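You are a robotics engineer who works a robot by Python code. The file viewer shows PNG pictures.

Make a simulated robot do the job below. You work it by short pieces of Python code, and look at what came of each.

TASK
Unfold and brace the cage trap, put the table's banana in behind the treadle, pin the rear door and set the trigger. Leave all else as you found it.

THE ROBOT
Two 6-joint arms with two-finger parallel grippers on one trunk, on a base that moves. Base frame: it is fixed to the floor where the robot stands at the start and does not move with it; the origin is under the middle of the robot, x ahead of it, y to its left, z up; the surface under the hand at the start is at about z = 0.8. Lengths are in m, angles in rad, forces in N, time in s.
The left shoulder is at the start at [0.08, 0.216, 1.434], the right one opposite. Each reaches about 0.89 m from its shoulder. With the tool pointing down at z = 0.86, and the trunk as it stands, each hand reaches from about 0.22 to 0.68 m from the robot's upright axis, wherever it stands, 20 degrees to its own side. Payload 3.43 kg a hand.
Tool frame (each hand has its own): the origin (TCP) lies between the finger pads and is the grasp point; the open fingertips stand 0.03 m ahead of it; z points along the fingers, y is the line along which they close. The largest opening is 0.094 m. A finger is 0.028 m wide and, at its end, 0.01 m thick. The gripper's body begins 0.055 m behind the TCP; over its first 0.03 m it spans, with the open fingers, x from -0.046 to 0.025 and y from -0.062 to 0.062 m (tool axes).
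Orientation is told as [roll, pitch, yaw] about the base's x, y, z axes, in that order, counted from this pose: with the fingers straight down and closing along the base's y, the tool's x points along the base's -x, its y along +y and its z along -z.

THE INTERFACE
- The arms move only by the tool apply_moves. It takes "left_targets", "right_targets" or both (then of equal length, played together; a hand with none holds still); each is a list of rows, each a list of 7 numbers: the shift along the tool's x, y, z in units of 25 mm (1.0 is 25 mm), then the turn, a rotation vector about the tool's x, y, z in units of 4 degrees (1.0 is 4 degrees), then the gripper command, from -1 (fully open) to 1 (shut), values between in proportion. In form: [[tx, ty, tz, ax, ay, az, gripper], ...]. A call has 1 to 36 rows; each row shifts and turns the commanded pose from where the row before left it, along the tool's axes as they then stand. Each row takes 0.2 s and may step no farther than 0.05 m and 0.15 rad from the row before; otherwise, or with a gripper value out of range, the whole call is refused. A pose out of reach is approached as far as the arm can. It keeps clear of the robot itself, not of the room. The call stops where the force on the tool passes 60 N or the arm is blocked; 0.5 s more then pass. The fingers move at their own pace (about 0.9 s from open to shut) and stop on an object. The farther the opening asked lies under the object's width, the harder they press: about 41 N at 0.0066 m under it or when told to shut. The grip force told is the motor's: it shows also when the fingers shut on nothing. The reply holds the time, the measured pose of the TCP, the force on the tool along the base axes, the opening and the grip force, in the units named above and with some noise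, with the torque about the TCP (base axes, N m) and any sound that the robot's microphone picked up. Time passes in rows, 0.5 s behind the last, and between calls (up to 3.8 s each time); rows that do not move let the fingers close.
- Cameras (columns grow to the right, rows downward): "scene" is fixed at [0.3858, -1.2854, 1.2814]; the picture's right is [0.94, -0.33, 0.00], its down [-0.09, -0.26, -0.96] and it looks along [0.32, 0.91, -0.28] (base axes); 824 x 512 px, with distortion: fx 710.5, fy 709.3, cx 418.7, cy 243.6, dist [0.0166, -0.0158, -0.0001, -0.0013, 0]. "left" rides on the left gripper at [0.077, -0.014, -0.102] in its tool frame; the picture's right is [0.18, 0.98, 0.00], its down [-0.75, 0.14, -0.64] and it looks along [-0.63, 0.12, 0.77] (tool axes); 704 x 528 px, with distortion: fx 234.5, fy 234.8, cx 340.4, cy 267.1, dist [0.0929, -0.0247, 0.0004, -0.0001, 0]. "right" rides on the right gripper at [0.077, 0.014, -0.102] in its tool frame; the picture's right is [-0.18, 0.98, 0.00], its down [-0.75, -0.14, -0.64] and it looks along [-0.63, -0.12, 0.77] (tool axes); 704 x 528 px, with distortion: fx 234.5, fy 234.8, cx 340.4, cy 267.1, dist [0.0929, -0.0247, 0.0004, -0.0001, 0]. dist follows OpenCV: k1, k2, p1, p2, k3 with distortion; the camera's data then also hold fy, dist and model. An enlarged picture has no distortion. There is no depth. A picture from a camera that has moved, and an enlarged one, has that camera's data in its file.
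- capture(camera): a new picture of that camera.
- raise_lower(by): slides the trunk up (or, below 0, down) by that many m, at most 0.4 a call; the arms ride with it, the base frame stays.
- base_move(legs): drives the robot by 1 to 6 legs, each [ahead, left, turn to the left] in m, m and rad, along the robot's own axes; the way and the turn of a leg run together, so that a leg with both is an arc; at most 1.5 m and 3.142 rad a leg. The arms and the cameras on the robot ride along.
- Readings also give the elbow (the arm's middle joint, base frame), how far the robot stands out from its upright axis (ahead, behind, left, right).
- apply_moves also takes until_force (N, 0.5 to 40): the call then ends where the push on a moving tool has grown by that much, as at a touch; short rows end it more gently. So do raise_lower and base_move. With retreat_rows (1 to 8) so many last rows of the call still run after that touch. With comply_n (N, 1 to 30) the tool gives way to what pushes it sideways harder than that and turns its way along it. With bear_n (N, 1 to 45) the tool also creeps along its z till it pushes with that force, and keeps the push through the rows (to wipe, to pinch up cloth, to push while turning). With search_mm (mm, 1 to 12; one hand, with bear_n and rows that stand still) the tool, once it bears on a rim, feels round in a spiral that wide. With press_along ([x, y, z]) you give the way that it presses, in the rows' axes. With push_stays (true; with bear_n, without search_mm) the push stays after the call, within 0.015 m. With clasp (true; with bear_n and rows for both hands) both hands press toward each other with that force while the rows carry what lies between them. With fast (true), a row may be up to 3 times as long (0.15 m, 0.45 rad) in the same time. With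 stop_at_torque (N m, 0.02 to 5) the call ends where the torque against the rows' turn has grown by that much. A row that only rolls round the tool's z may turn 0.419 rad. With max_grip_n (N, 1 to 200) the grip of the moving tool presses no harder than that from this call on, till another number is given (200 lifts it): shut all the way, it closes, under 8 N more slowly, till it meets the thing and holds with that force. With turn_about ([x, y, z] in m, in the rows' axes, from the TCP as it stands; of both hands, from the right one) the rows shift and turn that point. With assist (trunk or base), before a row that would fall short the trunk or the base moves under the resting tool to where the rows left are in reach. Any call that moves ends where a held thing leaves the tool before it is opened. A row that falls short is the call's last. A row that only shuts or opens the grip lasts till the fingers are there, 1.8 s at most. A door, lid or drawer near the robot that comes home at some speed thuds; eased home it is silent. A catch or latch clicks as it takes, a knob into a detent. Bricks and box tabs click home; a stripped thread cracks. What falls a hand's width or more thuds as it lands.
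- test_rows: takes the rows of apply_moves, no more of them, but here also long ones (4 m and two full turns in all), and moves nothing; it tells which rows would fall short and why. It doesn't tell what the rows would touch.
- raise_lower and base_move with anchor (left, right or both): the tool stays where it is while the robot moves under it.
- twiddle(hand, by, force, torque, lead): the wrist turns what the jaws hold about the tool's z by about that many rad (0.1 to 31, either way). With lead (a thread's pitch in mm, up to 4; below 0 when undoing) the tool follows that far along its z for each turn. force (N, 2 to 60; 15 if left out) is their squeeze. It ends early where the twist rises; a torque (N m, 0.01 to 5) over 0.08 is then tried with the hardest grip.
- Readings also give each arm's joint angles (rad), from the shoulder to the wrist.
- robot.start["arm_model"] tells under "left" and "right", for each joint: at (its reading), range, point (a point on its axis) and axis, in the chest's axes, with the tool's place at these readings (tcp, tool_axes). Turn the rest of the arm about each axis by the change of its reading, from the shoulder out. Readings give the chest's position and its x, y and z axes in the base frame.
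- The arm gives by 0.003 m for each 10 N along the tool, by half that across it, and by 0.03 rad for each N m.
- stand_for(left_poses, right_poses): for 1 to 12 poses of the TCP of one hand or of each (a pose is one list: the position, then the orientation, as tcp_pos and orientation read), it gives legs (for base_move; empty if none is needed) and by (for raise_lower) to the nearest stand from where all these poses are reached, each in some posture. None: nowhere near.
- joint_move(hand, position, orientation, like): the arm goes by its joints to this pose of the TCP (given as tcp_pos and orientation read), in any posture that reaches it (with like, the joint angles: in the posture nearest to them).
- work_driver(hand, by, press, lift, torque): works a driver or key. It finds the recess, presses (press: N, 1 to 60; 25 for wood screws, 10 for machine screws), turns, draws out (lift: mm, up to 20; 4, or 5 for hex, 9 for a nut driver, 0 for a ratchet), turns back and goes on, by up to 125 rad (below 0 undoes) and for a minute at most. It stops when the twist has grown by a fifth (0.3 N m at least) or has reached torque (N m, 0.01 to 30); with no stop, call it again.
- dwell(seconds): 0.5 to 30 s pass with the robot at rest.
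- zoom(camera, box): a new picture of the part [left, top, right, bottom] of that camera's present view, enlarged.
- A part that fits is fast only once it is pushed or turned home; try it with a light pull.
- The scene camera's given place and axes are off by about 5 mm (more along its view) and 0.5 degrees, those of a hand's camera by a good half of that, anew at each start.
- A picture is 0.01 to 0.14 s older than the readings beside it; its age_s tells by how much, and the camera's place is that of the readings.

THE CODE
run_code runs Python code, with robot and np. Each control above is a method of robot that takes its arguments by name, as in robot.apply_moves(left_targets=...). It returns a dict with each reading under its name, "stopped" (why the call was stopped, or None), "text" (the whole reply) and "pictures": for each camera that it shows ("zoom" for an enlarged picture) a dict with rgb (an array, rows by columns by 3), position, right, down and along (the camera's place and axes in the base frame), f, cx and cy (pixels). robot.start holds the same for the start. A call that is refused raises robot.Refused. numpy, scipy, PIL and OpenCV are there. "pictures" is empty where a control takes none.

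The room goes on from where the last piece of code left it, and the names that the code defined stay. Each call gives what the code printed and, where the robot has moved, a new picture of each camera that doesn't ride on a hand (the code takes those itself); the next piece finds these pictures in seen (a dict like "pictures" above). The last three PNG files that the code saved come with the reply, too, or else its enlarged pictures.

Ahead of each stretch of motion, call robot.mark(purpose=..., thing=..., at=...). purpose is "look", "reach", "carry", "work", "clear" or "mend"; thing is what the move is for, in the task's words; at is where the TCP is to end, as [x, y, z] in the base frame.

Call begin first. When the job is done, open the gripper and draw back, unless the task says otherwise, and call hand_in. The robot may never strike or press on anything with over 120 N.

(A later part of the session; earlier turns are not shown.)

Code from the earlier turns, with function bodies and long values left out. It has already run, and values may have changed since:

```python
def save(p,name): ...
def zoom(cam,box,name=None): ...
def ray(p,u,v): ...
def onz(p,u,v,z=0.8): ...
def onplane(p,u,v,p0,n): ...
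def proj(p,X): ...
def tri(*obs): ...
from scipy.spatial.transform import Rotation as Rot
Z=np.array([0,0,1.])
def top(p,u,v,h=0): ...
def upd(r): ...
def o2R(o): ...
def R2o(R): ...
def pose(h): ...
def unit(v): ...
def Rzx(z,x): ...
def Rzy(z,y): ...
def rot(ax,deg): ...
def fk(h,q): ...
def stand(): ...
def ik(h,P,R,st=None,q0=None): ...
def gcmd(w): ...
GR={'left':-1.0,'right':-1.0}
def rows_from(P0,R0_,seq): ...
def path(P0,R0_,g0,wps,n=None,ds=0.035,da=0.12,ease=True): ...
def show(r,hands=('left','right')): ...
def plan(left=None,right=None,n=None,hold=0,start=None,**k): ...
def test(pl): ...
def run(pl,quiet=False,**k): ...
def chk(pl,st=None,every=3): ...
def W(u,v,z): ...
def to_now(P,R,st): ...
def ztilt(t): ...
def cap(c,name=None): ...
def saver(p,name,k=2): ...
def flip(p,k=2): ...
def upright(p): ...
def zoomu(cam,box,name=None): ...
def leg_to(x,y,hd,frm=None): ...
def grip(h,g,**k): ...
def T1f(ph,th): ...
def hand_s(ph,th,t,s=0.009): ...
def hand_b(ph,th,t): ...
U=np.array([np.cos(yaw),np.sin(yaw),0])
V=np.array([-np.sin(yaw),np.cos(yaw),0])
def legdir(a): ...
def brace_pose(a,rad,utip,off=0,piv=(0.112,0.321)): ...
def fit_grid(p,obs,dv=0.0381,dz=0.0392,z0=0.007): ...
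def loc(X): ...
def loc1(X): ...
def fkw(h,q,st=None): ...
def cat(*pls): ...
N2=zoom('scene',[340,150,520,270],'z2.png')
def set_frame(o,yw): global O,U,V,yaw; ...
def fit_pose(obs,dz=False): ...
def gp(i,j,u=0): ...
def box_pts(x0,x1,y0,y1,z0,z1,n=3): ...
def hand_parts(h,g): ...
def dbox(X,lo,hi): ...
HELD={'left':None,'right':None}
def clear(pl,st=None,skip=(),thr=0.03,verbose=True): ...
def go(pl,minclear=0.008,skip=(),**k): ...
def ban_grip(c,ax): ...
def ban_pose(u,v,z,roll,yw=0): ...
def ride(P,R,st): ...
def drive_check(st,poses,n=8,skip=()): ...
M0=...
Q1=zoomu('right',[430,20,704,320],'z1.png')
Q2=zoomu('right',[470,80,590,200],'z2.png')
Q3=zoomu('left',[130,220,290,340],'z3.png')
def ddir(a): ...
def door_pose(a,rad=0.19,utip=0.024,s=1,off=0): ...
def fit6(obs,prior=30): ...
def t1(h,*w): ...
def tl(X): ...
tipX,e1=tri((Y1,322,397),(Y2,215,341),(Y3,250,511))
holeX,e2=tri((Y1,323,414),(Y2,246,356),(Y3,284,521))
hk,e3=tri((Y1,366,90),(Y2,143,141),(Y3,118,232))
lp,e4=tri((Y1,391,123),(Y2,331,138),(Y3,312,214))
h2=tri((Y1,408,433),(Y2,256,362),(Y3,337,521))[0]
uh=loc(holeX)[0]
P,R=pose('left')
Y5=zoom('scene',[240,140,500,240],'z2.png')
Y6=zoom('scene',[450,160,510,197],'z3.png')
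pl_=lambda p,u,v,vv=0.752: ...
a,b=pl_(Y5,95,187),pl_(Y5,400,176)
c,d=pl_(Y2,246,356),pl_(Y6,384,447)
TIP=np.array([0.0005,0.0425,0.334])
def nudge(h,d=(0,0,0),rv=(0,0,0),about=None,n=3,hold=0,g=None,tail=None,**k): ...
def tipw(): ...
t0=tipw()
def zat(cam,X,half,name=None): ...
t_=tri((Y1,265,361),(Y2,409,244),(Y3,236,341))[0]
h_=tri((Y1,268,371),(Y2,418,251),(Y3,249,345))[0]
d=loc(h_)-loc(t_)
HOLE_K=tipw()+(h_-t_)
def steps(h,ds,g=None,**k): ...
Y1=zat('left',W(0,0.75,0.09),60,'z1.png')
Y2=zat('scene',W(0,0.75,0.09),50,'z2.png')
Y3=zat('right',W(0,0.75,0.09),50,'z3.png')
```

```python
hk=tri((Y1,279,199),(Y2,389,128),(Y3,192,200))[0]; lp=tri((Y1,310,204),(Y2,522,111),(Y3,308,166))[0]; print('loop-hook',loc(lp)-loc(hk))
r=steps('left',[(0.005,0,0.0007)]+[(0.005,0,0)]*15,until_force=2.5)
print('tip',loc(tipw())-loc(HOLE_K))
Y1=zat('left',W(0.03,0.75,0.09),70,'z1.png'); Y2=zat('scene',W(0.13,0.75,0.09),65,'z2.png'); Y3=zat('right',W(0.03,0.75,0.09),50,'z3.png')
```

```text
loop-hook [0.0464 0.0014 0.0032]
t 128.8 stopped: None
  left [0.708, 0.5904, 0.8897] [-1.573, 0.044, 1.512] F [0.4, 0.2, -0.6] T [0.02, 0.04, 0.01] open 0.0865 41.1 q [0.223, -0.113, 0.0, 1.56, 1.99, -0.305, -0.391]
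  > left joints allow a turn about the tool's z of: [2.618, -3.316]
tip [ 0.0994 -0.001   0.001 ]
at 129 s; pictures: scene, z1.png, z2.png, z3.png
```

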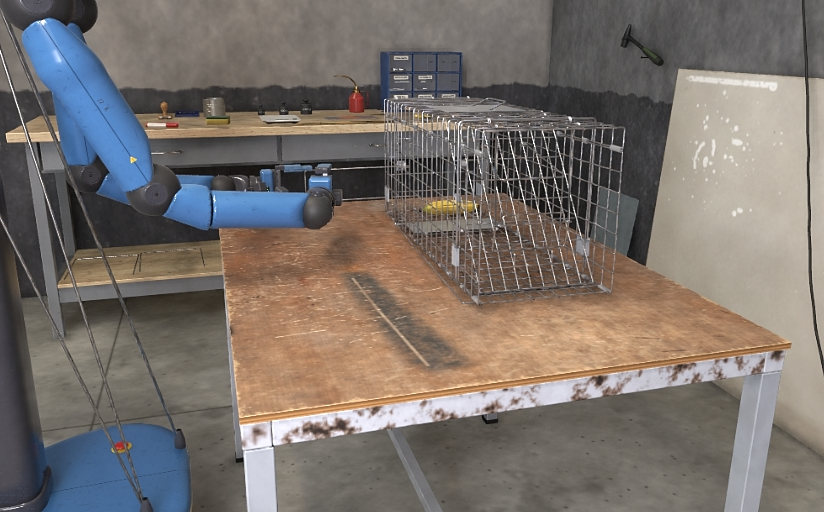

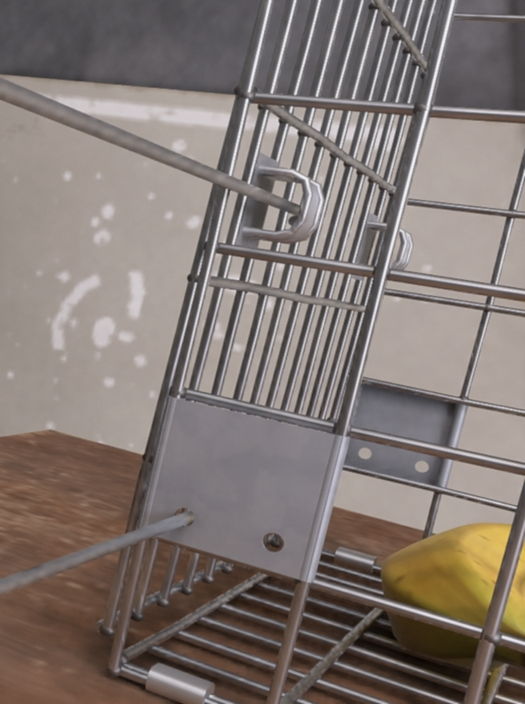

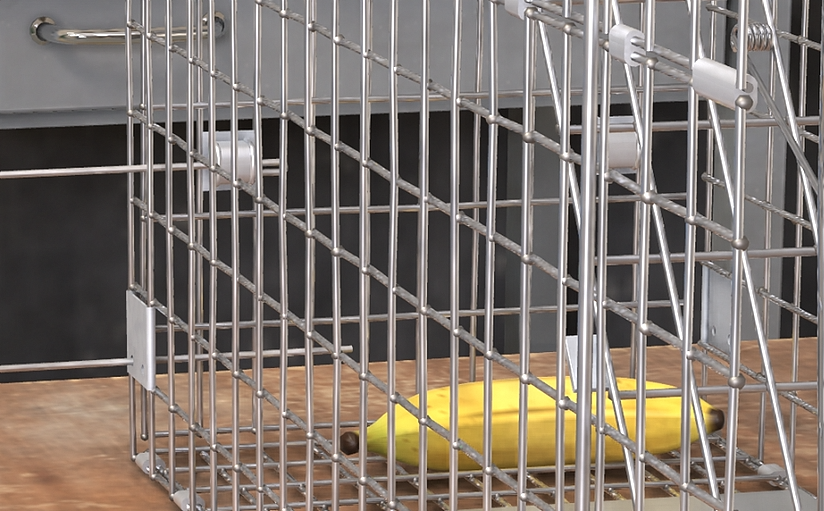

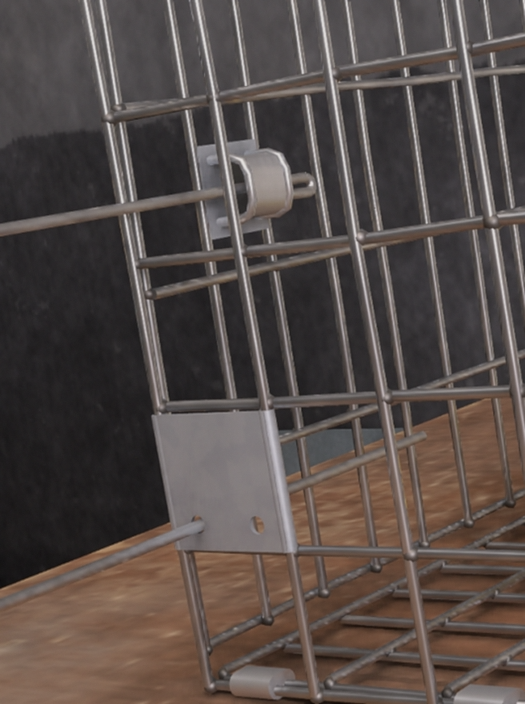

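```python
r=steps('left',[(0.005,0.0007,0)]+[(0.005,0,0)]*26,until_force=3)
print('tip',loc(tipw())-loc(HOLE_K))
Y1=zat('left',W(0.15,0.75,0.09),70,'z1.png'); Y2=zat('scene',W(0.23,0.75,0.09),42,'z2.png'); Y3=zat('right',W(0.22,0.75,0.09),40,'z3.png')
```

```text
t 134.5 stopped: None
  left [0.8431, 0.5833, 0.8906] [-1.573, 0.047, 1.506] F [-0.3, -1.1, -0.6] T [-0.1, 0.06, -0.18] open 0.0865 40.6 q [0.143, 0.278, 0.0, 1.089, 2.354, -0.29, -0.757]
  > left joints allow a turn about the tool's z of: [2.269, -3.84]
tip [ 0.2346 -0.0011  0.0019]
at 135 s; pictures: scene, z1.png, z2.png, z3.png
```

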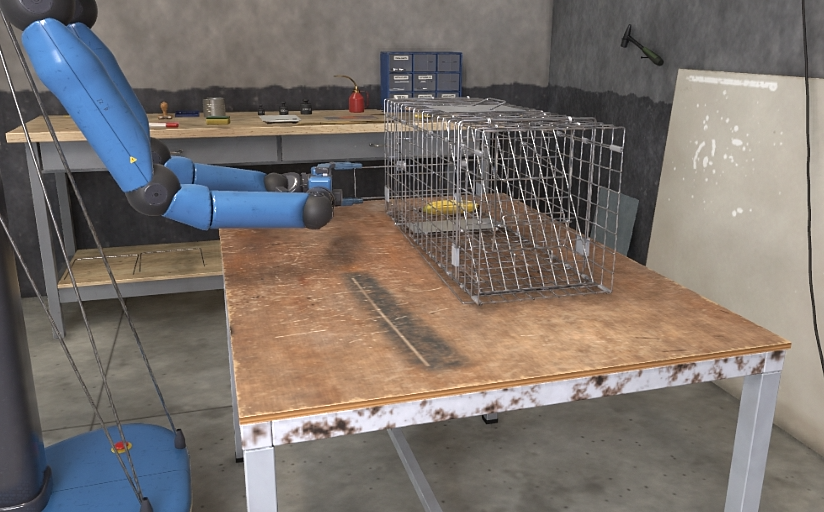

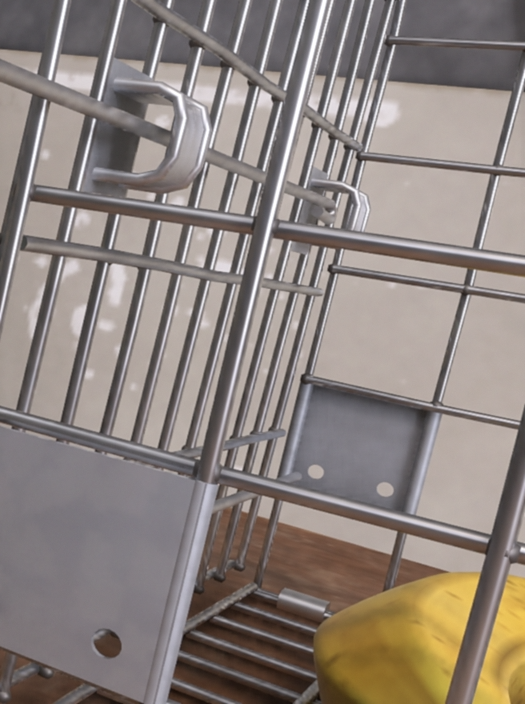

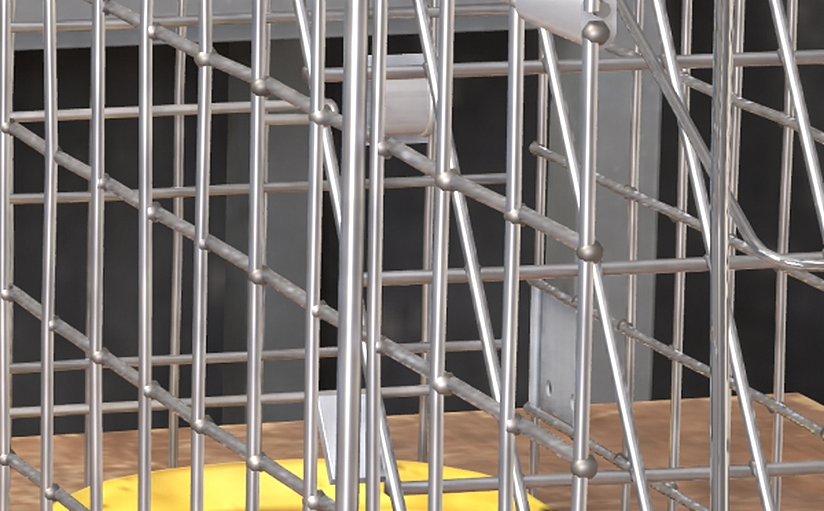

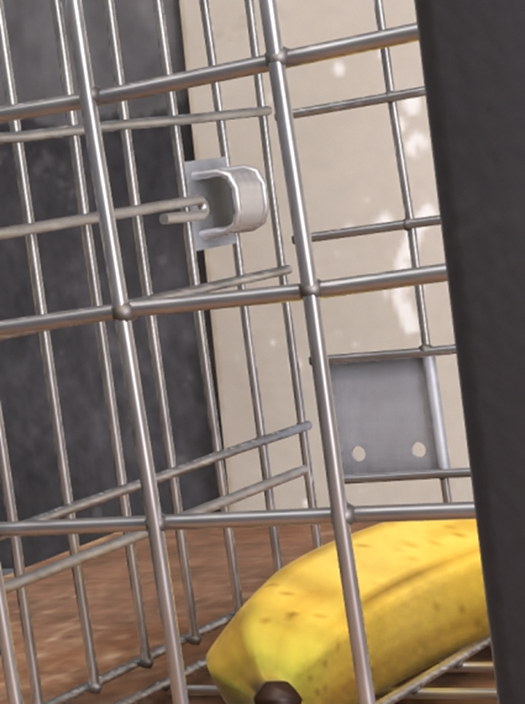

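```python
t_=tri((Y1,299,477),(Y3,305,469)); h_=tri((Y1,316,471),(Y3,358,453)); d=loc(h_[0])-loc(t_[0]); print(d,t_[1],h_[1],loc(h_[0]))
a=loc(onplane(Y1,299,477,W(0.2346,0,0),U)); b=loc(onplane(Y1,316,471,W(0.274,0,0),U)); print('left only',b-a)
a,b=pl_(Y2,300,398),pl_(Y2,549,388); print('scene dz',(b-a)[2]+0.008*(b-a)[0])
hk=tri((Y1,330,210),(Y3,206,209))[0]; lp=tri((Y1,338,208),(Y3,217,201))[0]; print('loop-hook',loc(lp)-loc(hk))
```

```text
[ 0.0376  0.0017 -0.0017] [0.002 0.002] [0.0018 0.0018] [0.2739 0.7521 0.0479]
left only [ 0.0394  0.002  -0.0019]
scene dz -0.0008779114766977096
loop-hook [ 0.0053 -0.0009  0.0015]
at 135 s; pictures: none, as the robot has not moved
```

```python
r=nudge('left',(0.033,-0.0009,0),(0,0.25,0.1),about=HOLE_K,n=8,until_force=3)
print('tip',loc(tipw())-loc(HOLE_K))
FH=h_[0]
Y1=zat('left',FH+0.03*Z,50,'z1.png'); Y2=zat('scene',W(0.25,0.75,0.09),36,'z2.png'); Y3=zat('right',FH+0.03*Z,32,'z3.png')
```

```text
t 136.6 stopped: None
  left [0.8759, 0.5803, 0.8908] [-1.573, 0.047, 1.507] F [-0.1, -1.8, 0.2] T [-0.09, 0.06, -0.11] open 0.0865 40.6 q [0.127, 0.398, 0.0, 0.908, 2.531, -0.326, -0.937]
  > left joints allow a turn about the tool's z of: [2.094, -3.84]
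tip [ 0.2676 -0.0016  0.0021]
at 137 s; pictures: scene, z1.png, z2.png, z3.png
```

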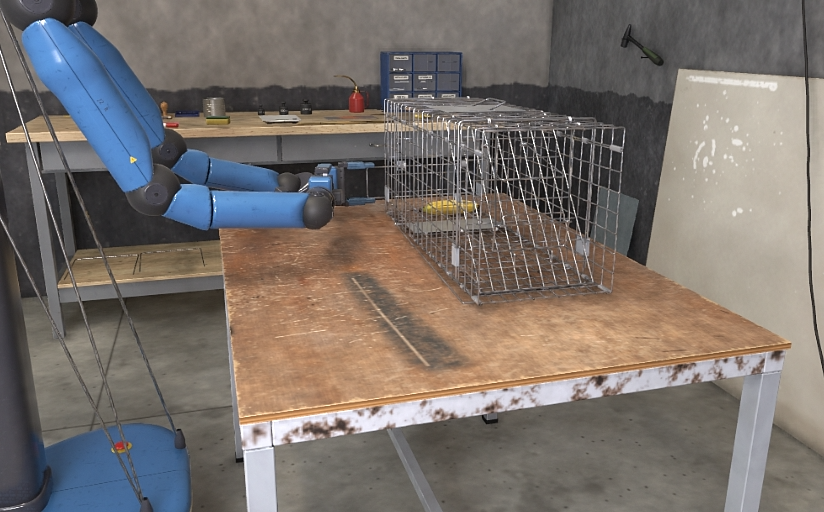

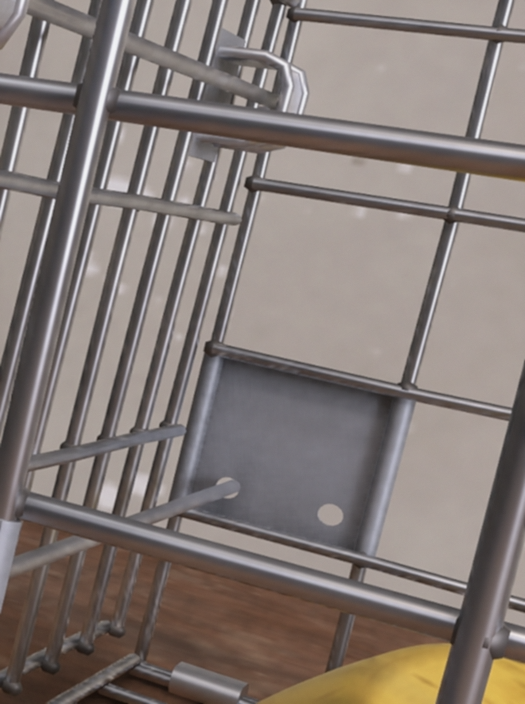

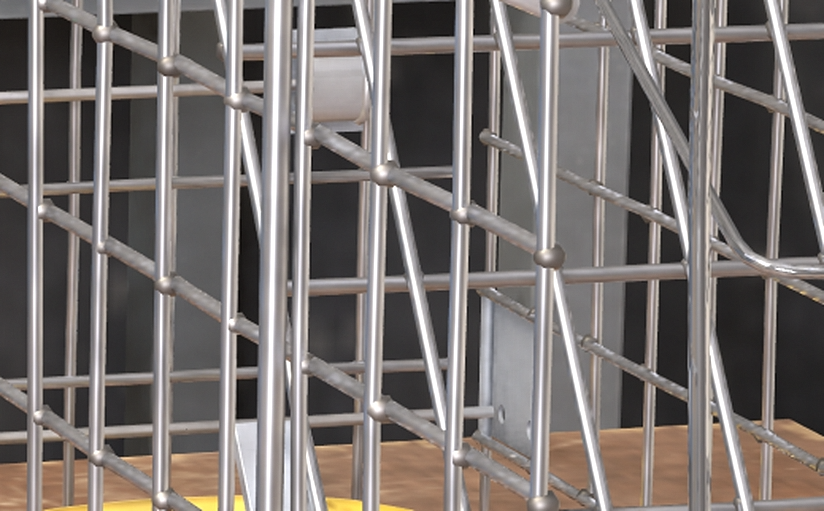

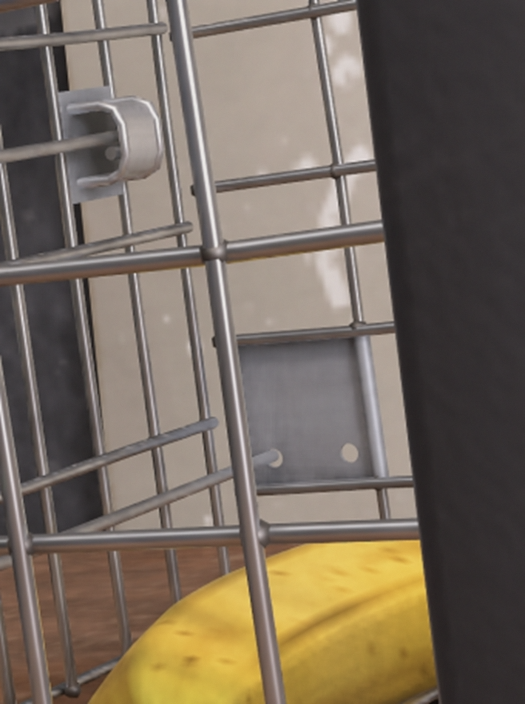

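```python
t_=tri((Y1,232,486),(Y3,272,456),(Y2,493,411))[0]; h_=tri((Y1,227,488),(Y3,275,459),(Y2,501,414))[0]; d=loc(h_)-loc(t_); print(d)
FH_K=tipw()+(h_-t_)
r=nudge('left',(0.0008,0,0),(0,np.degrees(-d[2]/0.27),np.degrees(d[1]/0.27)),about=HOLE_K,n=2,hold=1)
print('hole-tip',loc(FH_K)-loc(tipw()))
Y1=zat('left',FH,30,'z1.png'); Y2=zat('scene',FH,25,'z2.png'); Y3=zat('right',FH,20,'z3.png')
```

```text
[ 0.0027  0.0011 -0.0012]
t 137.2 stopped: None
  left [0.8764, 0.5798, 0.8911] [-1.567, 0.046, 1.514] F [-0.6, -0.9, 0.4] T [-0.08, -0.02, -0.1] open 0.0865 41.3 q [0.122, 0.394, 0.0, 0.916, 2.531, -0.305, -0.935]
  > left joints allow a turn about the tool's z of: [2.094, -3.84]
hole-tip [ 0.0024 -0.0007  0.0005]
at 137 s; pictures: scene, z1.png, z2.png, z3.png
```

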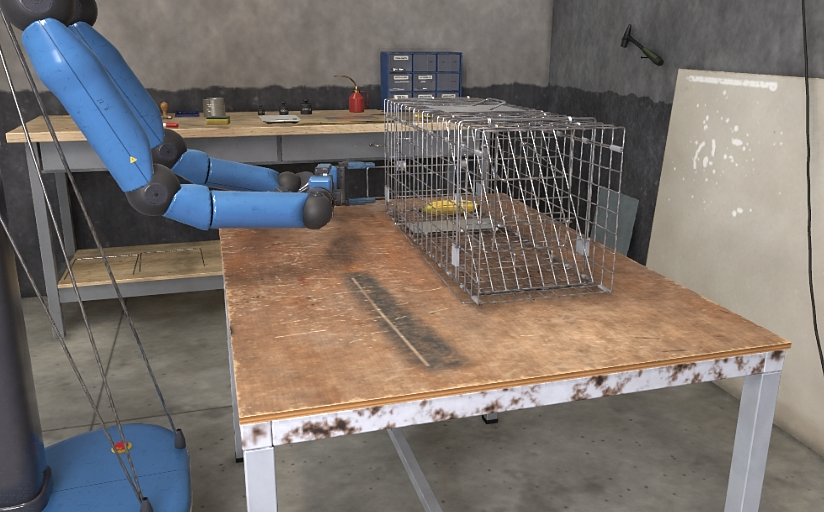

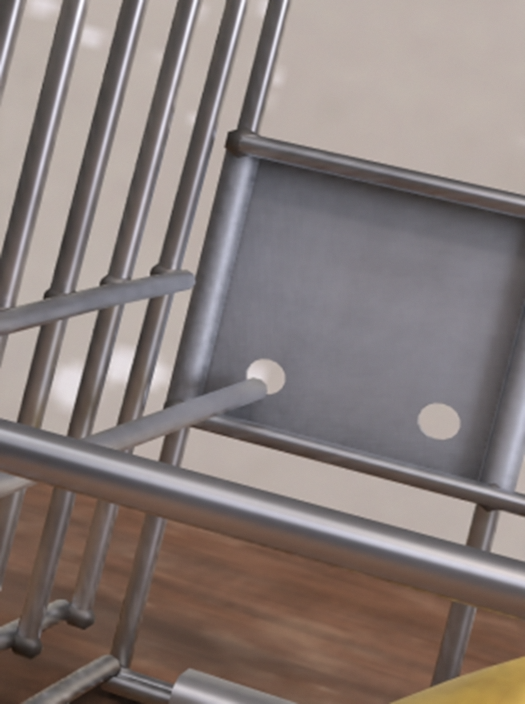

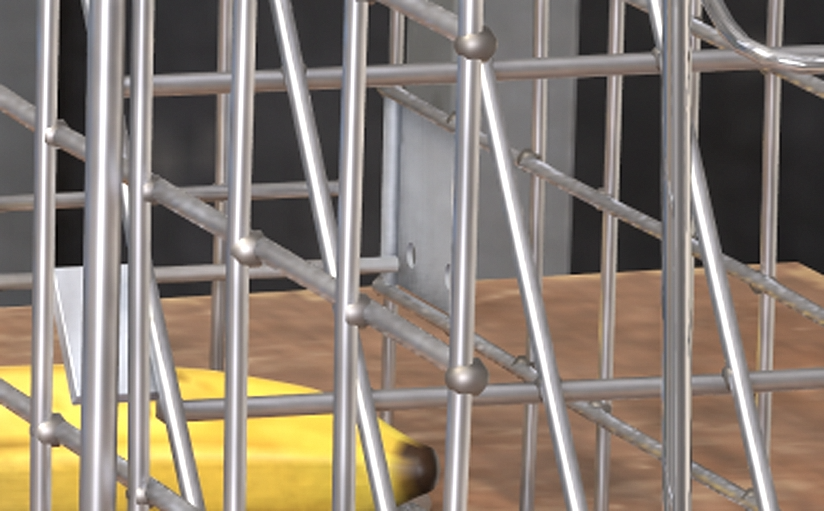

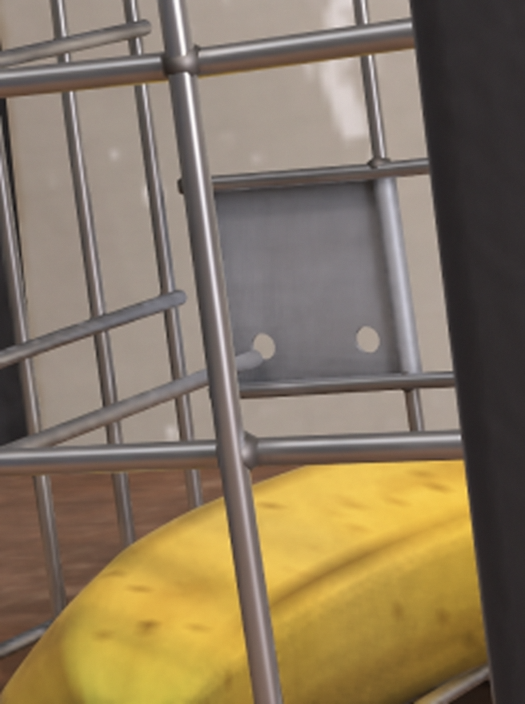

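```python
t_=tri((Y1,257,389),(Y3,254,358),(Y2,398,264))[0]; h_=tri((Y1,265,376),(Y3,263,346),(Y2,411,255))[0]; d=loc(h_)-loc(t_); print(d)
FH_K=tipw()+(h_-t_)
r=steps('left',[(0,0.7*d[1],0.85*d[2]),(0,0,0),(0.001,0,0),(0.0015,0,0),(0.002,0,0),(0.003,0,0),(0.004,0,0),(0.005,0,0),(0.005,0,0)],until_force=2.5)
print('tip-hole',loc(tipw())-loc(FH_K))
Y1=zat('left',FH+0.04*Z,60,'z1.png'); Y2=zat('scene',FH+0.04*Z,36,'z2.png'); Y3=zat('right',FH+0.04*Z,32,'z3.png')
```

```text
[ 0.0026 -0.0004  0.0017]
t 139.4 stopped: None
  left [0.8994, 0.5788, 0.8922] [-1.563, 0.045, 1.518] F [-0.1, -0.2, -1.0] T [0.0, 0.11, -0.02] open 0.0865 40.7 q [0.113, 0.483, 0.0, 0.782, 2.632, -0.339, -1.042]
  > left joints allow a turn about the tool's z of: [1.92, -4.014]
tip-hole [ 0.0202  0.0022 -0.0019]
at 139 s; pictures: scene, z1.png, z2.png, z3.png
```

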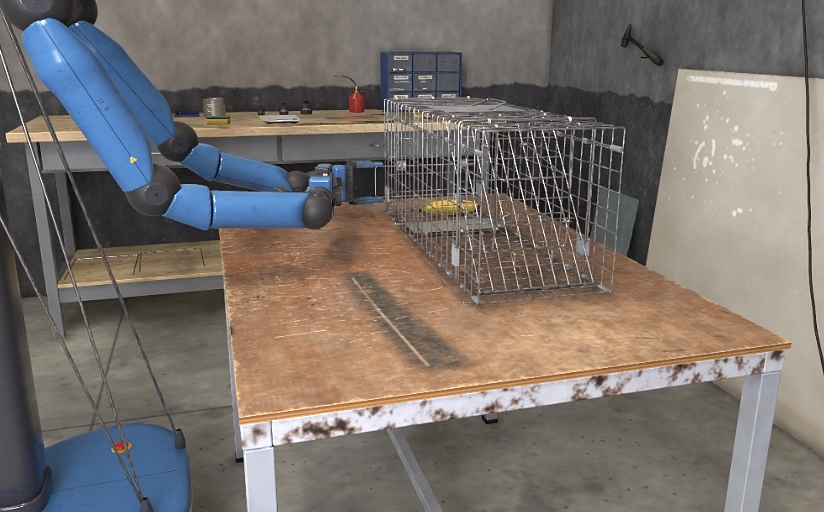

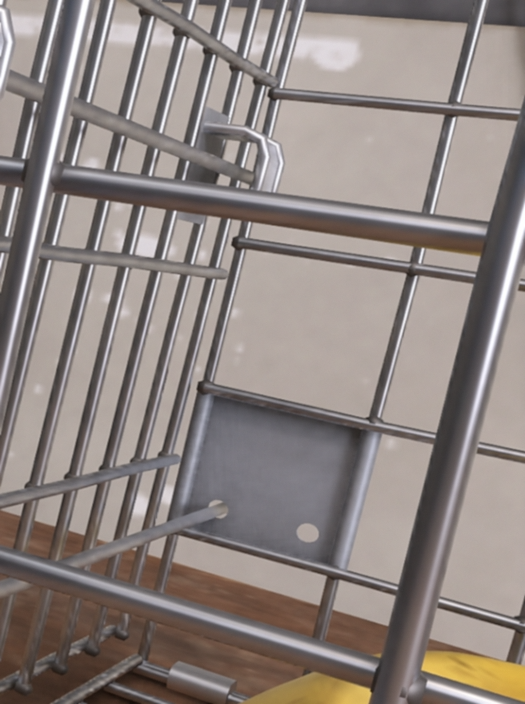

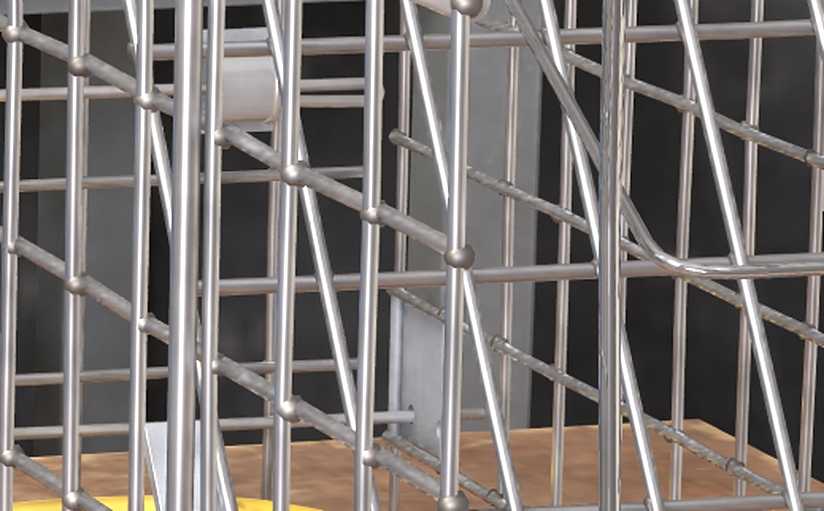

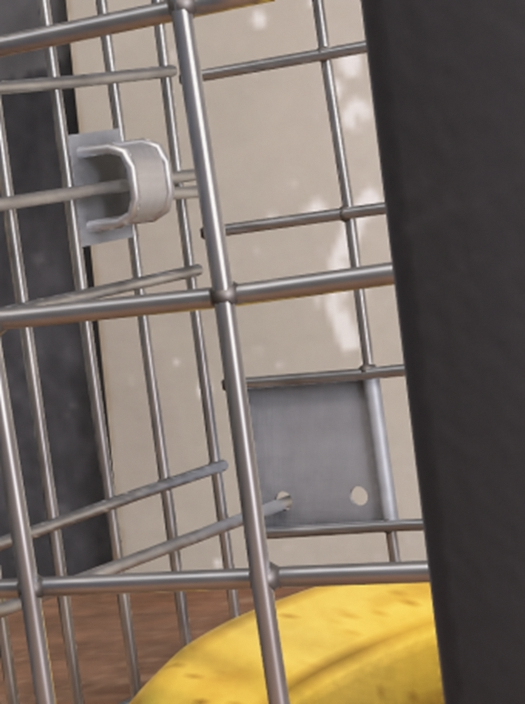

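```python
r=nudge('left',(0.008,0,0),(0.8,0,0),about=HOLE_K,n=3,until_force=3)
P,R=pose('left'); print(loc(P))
if not r['stopped']:
    HELD['left']=None
    g=gcmd(0.05)
    seq=[(P,R,-1),(P,R,-1),(P,R,-1),(P-0.008*U,R,-1),(P-0.02*U,R,-1),(P-0.028*U,R,-1),(P-0.028*U,R,g),(P-0.028*U,R,g)]
    r=run({'left':(seq,rows_from(P,R,seq))})
    Y1=zoomu('left',[200,100,500,325],'z1.png'); Y2=zat('scene',W(0.13,0.75,0.09),75,'z2.png'); Y3=zat('right',W(-0.02,0.75,0.09),60,'z3.png')
```

```text
t 140.3 stopped: None
  left [0.9069, 0.5779, 0.8921] [-1.561, 0.03, 1.518] F [-0.2, -1.1, 0.2] T [-0.03, 0.12, 0.01] open 0.0865 40.5 q [0.11, 0.518, 0.0, 0.719, 2.669, -0.36, -1.096]
  > left joints allow a turn about the tool's z of: [1.92, -4.014]
[-0.0362  0.7522  0.0921]
t 143.4 stopped: None
  left [0.879, 0.5819, 0.8922] [-1.568, 0.033, 1.517] F [0.1, -0.9, -0.4] T [0.0, -0.04, 0.02] open 0.0493 0.1 q [0.12, 0.398, 0.0, 0.915, 2.541, -0.305, -0.958]
  > left_mean force: [0.06, -0.09, 0.42]
  > right_mean force: [-0.7, -0.05, -0.23]
  > left joints allow a turn about the tool's z of: [2.094, -4.014]
at 143 s; pictures: scene, z1.png, z2.png, z3.png
```

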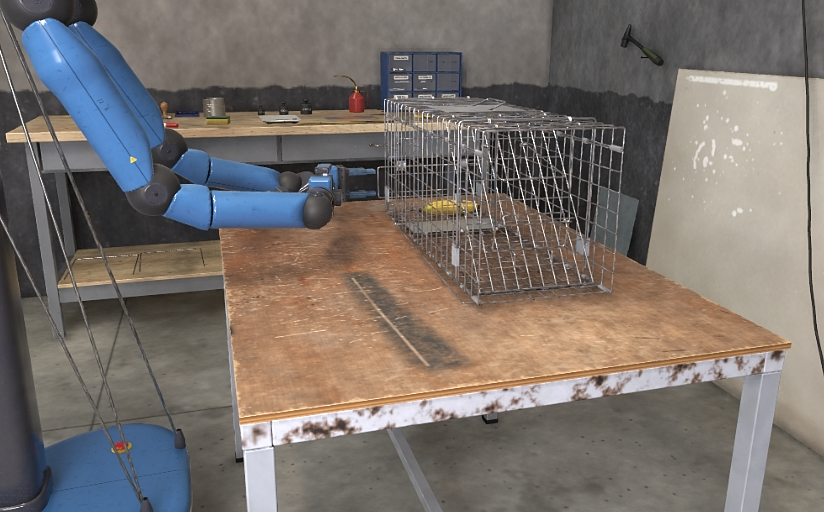

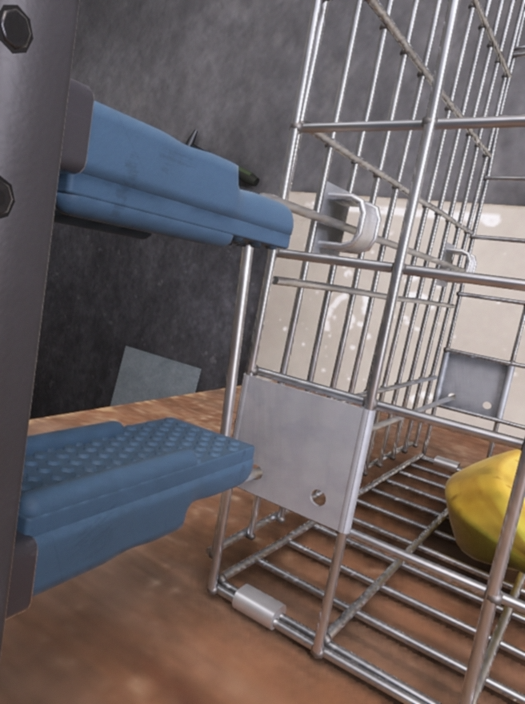

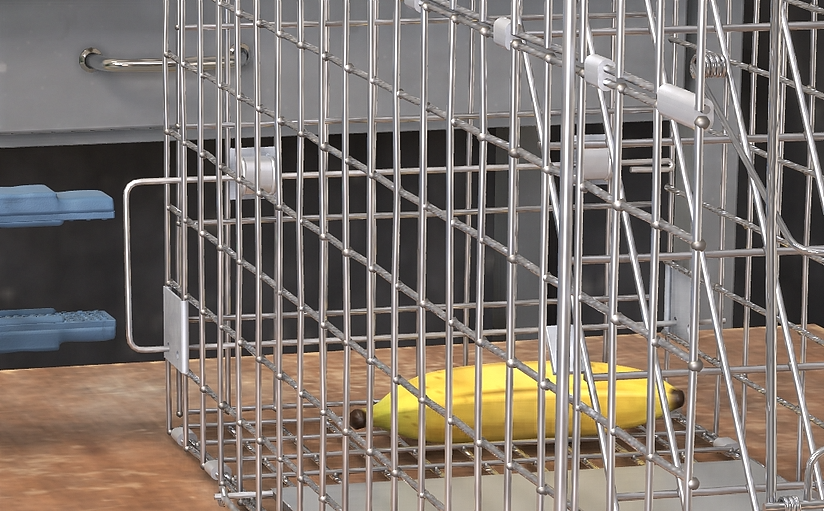

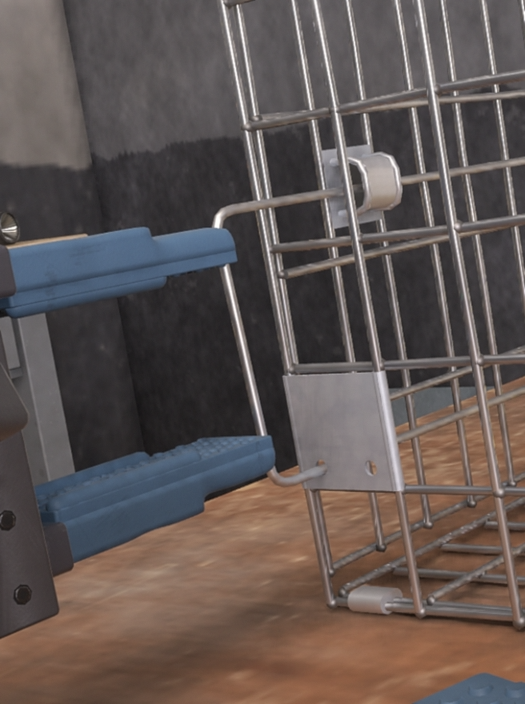

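```python
r=steps('left',[(0.004,0,0)]*6+[(0.002,0,0)]*5,until_force=3.5)
print(loc(pose('left')[0]))
Y1=zoomu('left',[200,100,500,325],'z1.png'); Y2=zat('scene',W(0.14,0.75,0.09),72,'z2.png'); Y3=zat('right',FH+0.04*Z,32,'z3.png')
```

```text
t 145.8 stopped: stopped in row 9 (left hand): the force on the tool changed by as much as was asked; the commanded pose now lies on the row's line, as far along as the tool got
  left [0.906, 0.578, 0.8921] [-1.568, 0.033, 1.517] F [-0.3, 0.7, 0.3] T [0.01, 0.02, -0.01] open 0.0493 0.0 q [0.11, 0.513, 0.0, 0.724, 2.679, -0.365, -1.103]
  > left joints allow a turn about the tool's z of: [1.92, -4.014]
  > stopped in row 9 (left hand): the force on the tool changed by as much as was asked; the commanded pose now lies on the row's line, as far along as the tool got
[-0.0371  0.7522  0.0921]
at 146 s; pictures: scene, z1.png, z2.png, z3.png
```

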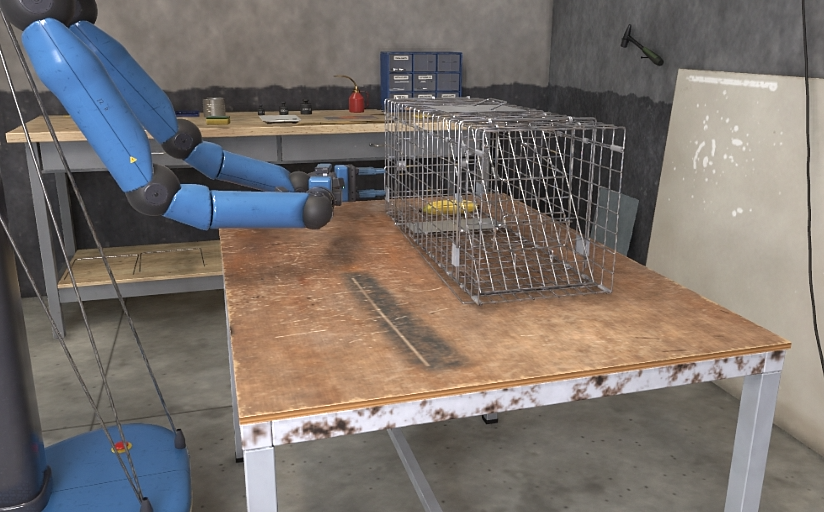

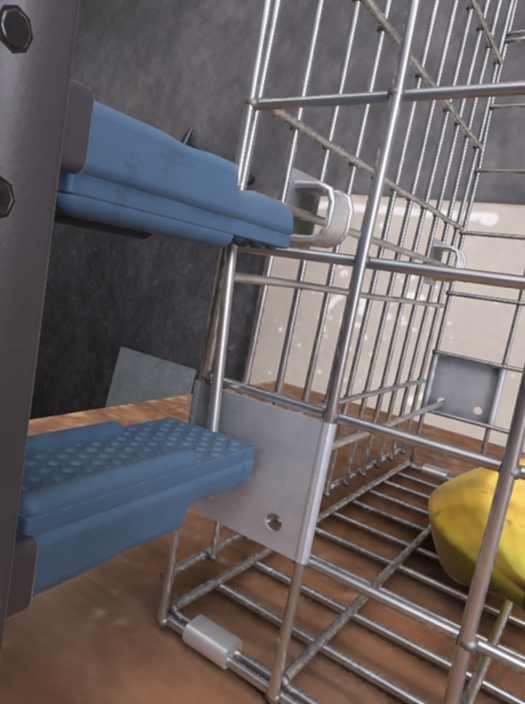

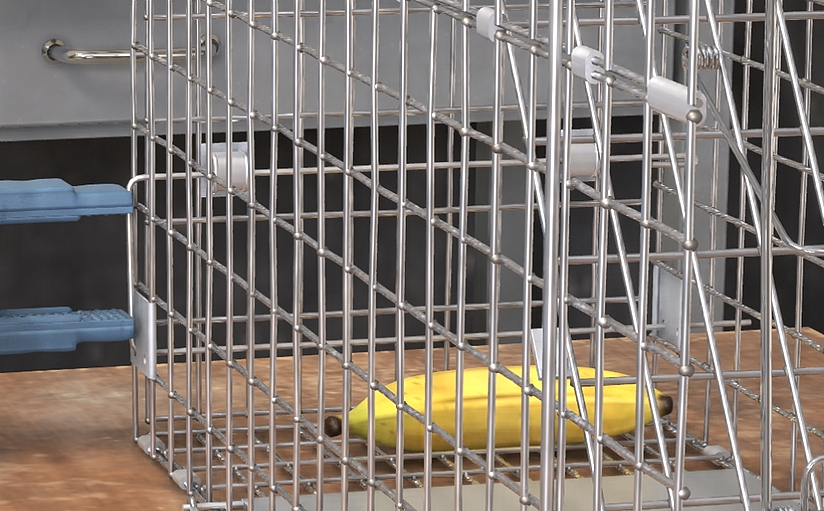

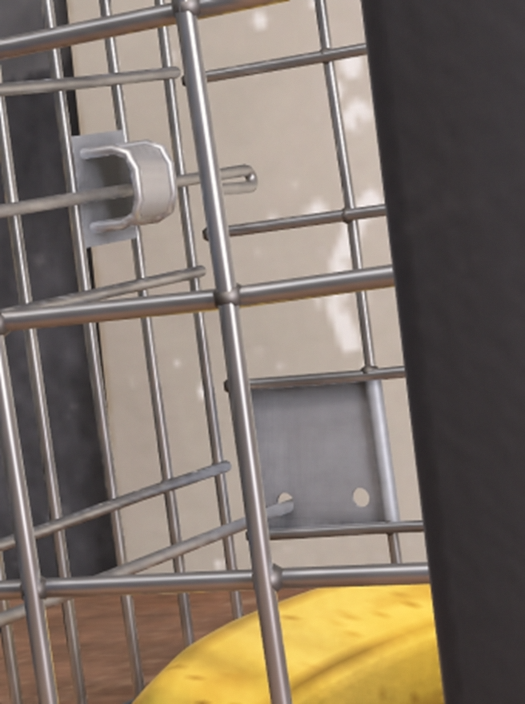

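```python
Y2=zat('scene',FH+0.045*Z+0.01*U,34,'z1.png')
Z1=zat('scene',W(0.02,0.165,0.17),30,'z2.png')
Z2=zoom('scene',[470,190,620,295],'z3.png')
def onu(p,u,v,uu): return loc(onplane(p,u,v,W(uu,0,0),U))
print('Q1 check',onu(Q1,170,381,0),onu(Q1,503,453,0),onu(Q1,416,131,0),onu(Q1,174,68,0),onu(Q1,174,8,0))
for n,uv in dict(pl1=(124,274),pl2=(155,295),pl3=(133,268),pl4=(166,290)).items(): print(n,onu(Q1,*uv,0.005),onu(Q1,*uv,0.02))
print('door edge',onu(Q1,2,150,0.012),onu(Q1,285,368,0.012),onu(Q1,440,474,0.012))
print('lock near: pivot',onu(Q1,333,47,0.047),'cross',onu(Q2,402,195,0.04),'bottom',onu(Q2,341,424,0.047),'loop',onu(Q2,388,130,0.06))
print('lock far: pivot',onu(Q1,307,96,0.224),'cross',onu(Q2,312,170,0.224),'bottom',onu(Q2,268,332,0.224),'loop',onu(Q2,320,120,0.21))
print('steps',onu(Q2,285,422,0.088),onu(Q2,372,392,0.088),onu(Q2,376,485,0.088))
```

```text
Q1 check [-0.      0.153   0.1279] [ 0.     -0.002   0.0124] [-0.      0.0394  0.2453] [0.     0.1549 0.2872] [0.     0.1556 0.3221]
pl1 [0.005  0.1692 0.1826] [0.02   0.1708 0.1822]
pl2 [0.005  0.1591 0.1695] [0.02   0.1603 0.1686]
pl3 [0.005  0.1665 0.1847] [0.02   0.168  0.1844]
pl4 [0.005  0.1556 0.1708] [0.02   0.1566 0.17  ]
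door edge [0.012  0.207  0.2483] [0.012  0.1106 0.1135] [0.012  0.035  0.0162]
lock near: pivot [0.047  0.0792 0.3209] cross [0.04   0.0647 0.1439] bottom [0.047  0.0789 0.0897] loop [0.06   0.064  0.1606]
lock far: pivot [0.224  0.0783 0.3239] cross [0.224  0.0614 0.1397] bottom [0.224  0.0759 0.0853] loop [0.21   0.0602 0.1588]
steps [0.088  0.086  0.0852] [0.088  0.0658 0.0847] [0.088  0.0657 0.0592]
at 146 s; pictures: z1.png, z2.png, z3.png
```

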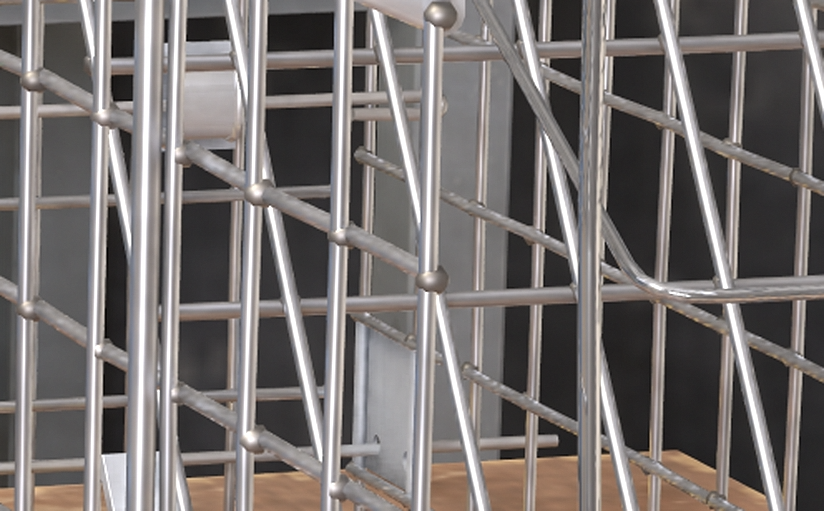

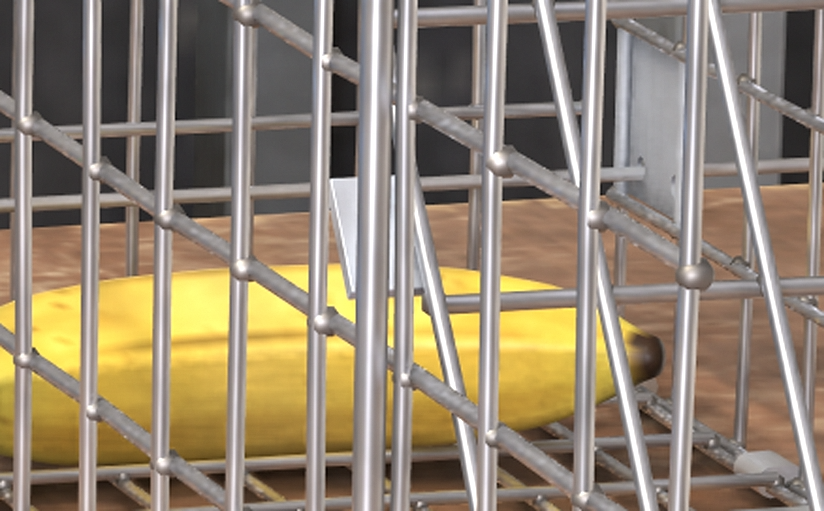

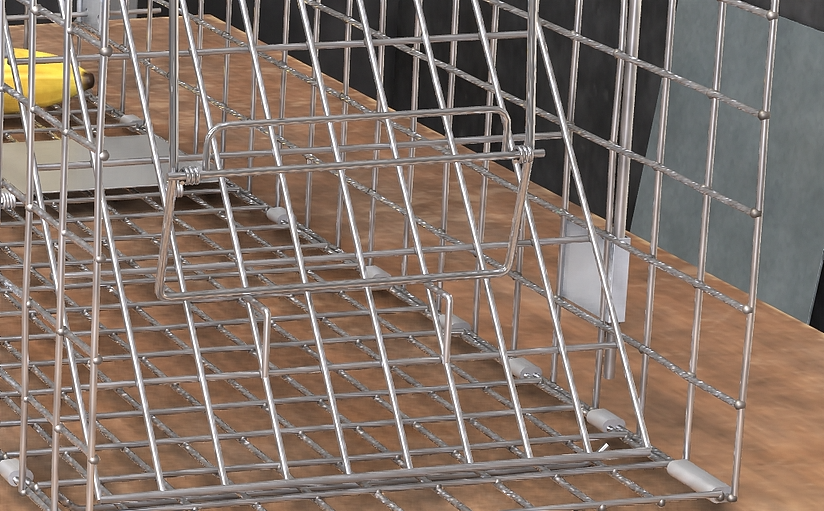

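```python
e=tri((Q3,589,420),(N2,266,316),(M0,56,312)); print('eye',loc(e[0]),e[1])
e=tri((Q3,531,401),(M0,57,301),(N2,281,322)); print('wall bottom 16',loc(e[0]),e[1])
Z3=zat('right',W(-0.01,0.56,0.015),70,'z1.png')
Z4=zoom('scene',[380,205,490,310],'z2.png')
Z5=zat('scene',W(-0.01,0.58,0.015),20,'z3.png')
```

```text
eye [-0.094   0.8554  0.0561] [0.0942 0.1769 0.1534]
wall bottom 16 [-0.0858  0.8554  0.0517] [0.0949 0.1591 0.179 ]
at 146 s; pictures: z1.png, z2.png, z3.png
```

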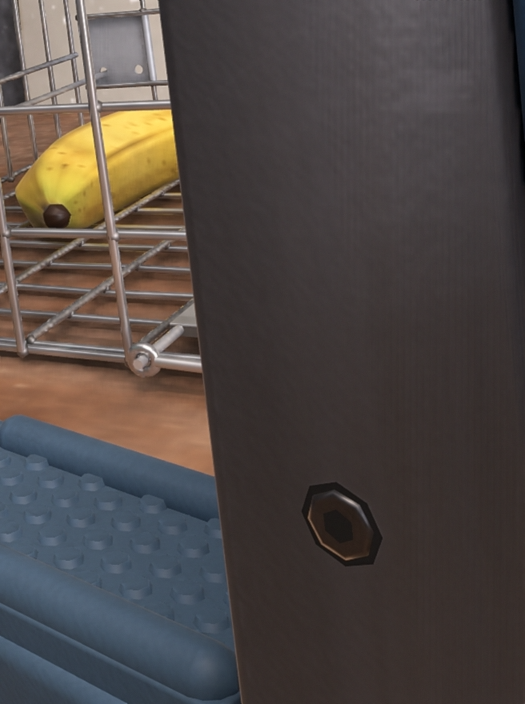

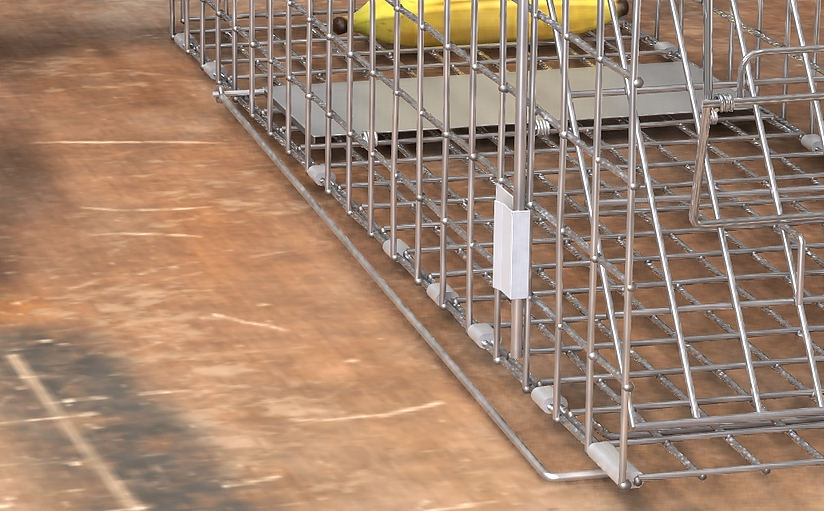

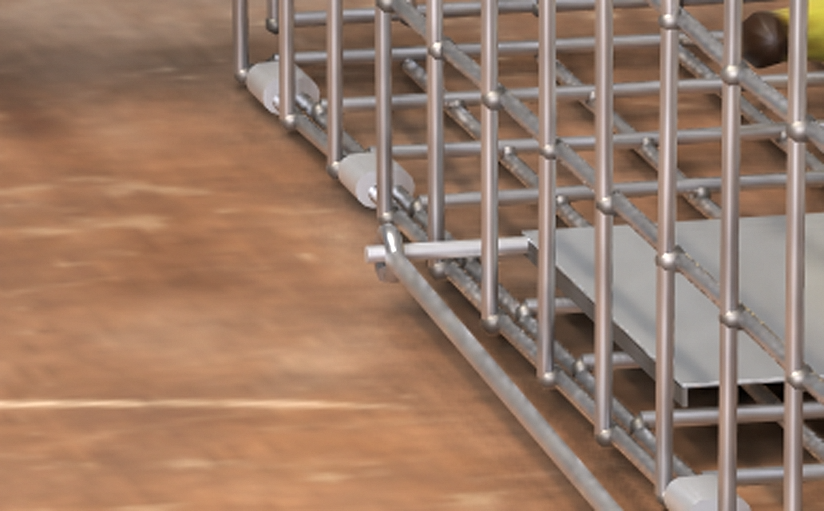

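```python
e=tri((Q3,589,420),(Z3,144,360),(Z5,388,252)); w=tri((Q3,430,387),(Z3,22,349),(Z5,336,168)); print('eye',loc(e[0]),e[1],'w17',loc(w[0]),w[1],'diff',loc(e[0])-loc(w[0]))
print('A front',pl_(Z4,623,484,0),'bend',pl_(Z4,547,476,0.042),loc(onz(Z4,547,476,0.8014)),loc(onz(Z4,623,484,0.8035)))
for uv in [(300,185),(400,300),(480,398)]: print(loc(onz(Z4,*uv,0.803)))
print('plate',pl_(Z1,331,179,0.168),pl_(Z1,398,179,0.168),pl_(Z1,350,296,0.157),'door edge',pl_(Z1,432,305,0.157),'wall4',pl_(Z1,324,321,0.1524),pl_(Z1,332,62,0.1524))
print('lock',pl_(Z2,165,293,0.078),pl_(Z2,511,270,0.078),'steps',pl_(Z2,267,312,0.065),pl_(Z2,449,295,0.065),'door bottom',pl_(Z2,101,495,0.035),pl_(Z2,650,452,0.035),'A',pl_(Z2,92,461,0),'C',pl_(Z2,733,497,0))
```

```text
eye [-0.0101  0.5969  0.0095] [0.0022 0.0006 0.0017] w17 [-0.0034  0.6479  0.0075] [0.004  0.0049 0.0059] diff [-0.0066 -0.0509  0.002 ]
A front [ 0.0008 -0.      0.0097] bend [-0.0148  0.042  -0.0011] [-0.0169  0.0359  0.0014] [0.0064 0.015  0.0035]
[-0.006   0.4429  0.003 ]
[-0.0106  0.2548  0.003 ]
[-0.0159  0.123   0.003 ]
plate [0.0087 0.168  0.1819] [0.0191 0.168  0.1813] [0.0082 0.157  0.1666] door edge [0.021  0.157  0.1645] wall4 [0.0027 0.1524 0.1643] [0.0033 0.1524 0.2028]
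lock [0.0596 0.078  0.0859] [0.2101 0.078  0.0835] steps [0.0978 0.065  0.0787] [0.1765 0.065  0.0794] door bottom [0.0184 0.035  0.0202] [0.2546 0.035  0.0154] A [ 0.0011 -0.      0.0478] C [ 0.2725 -0.      0.0067]
at 146 s; pictures: none, as the robot has not moved
```

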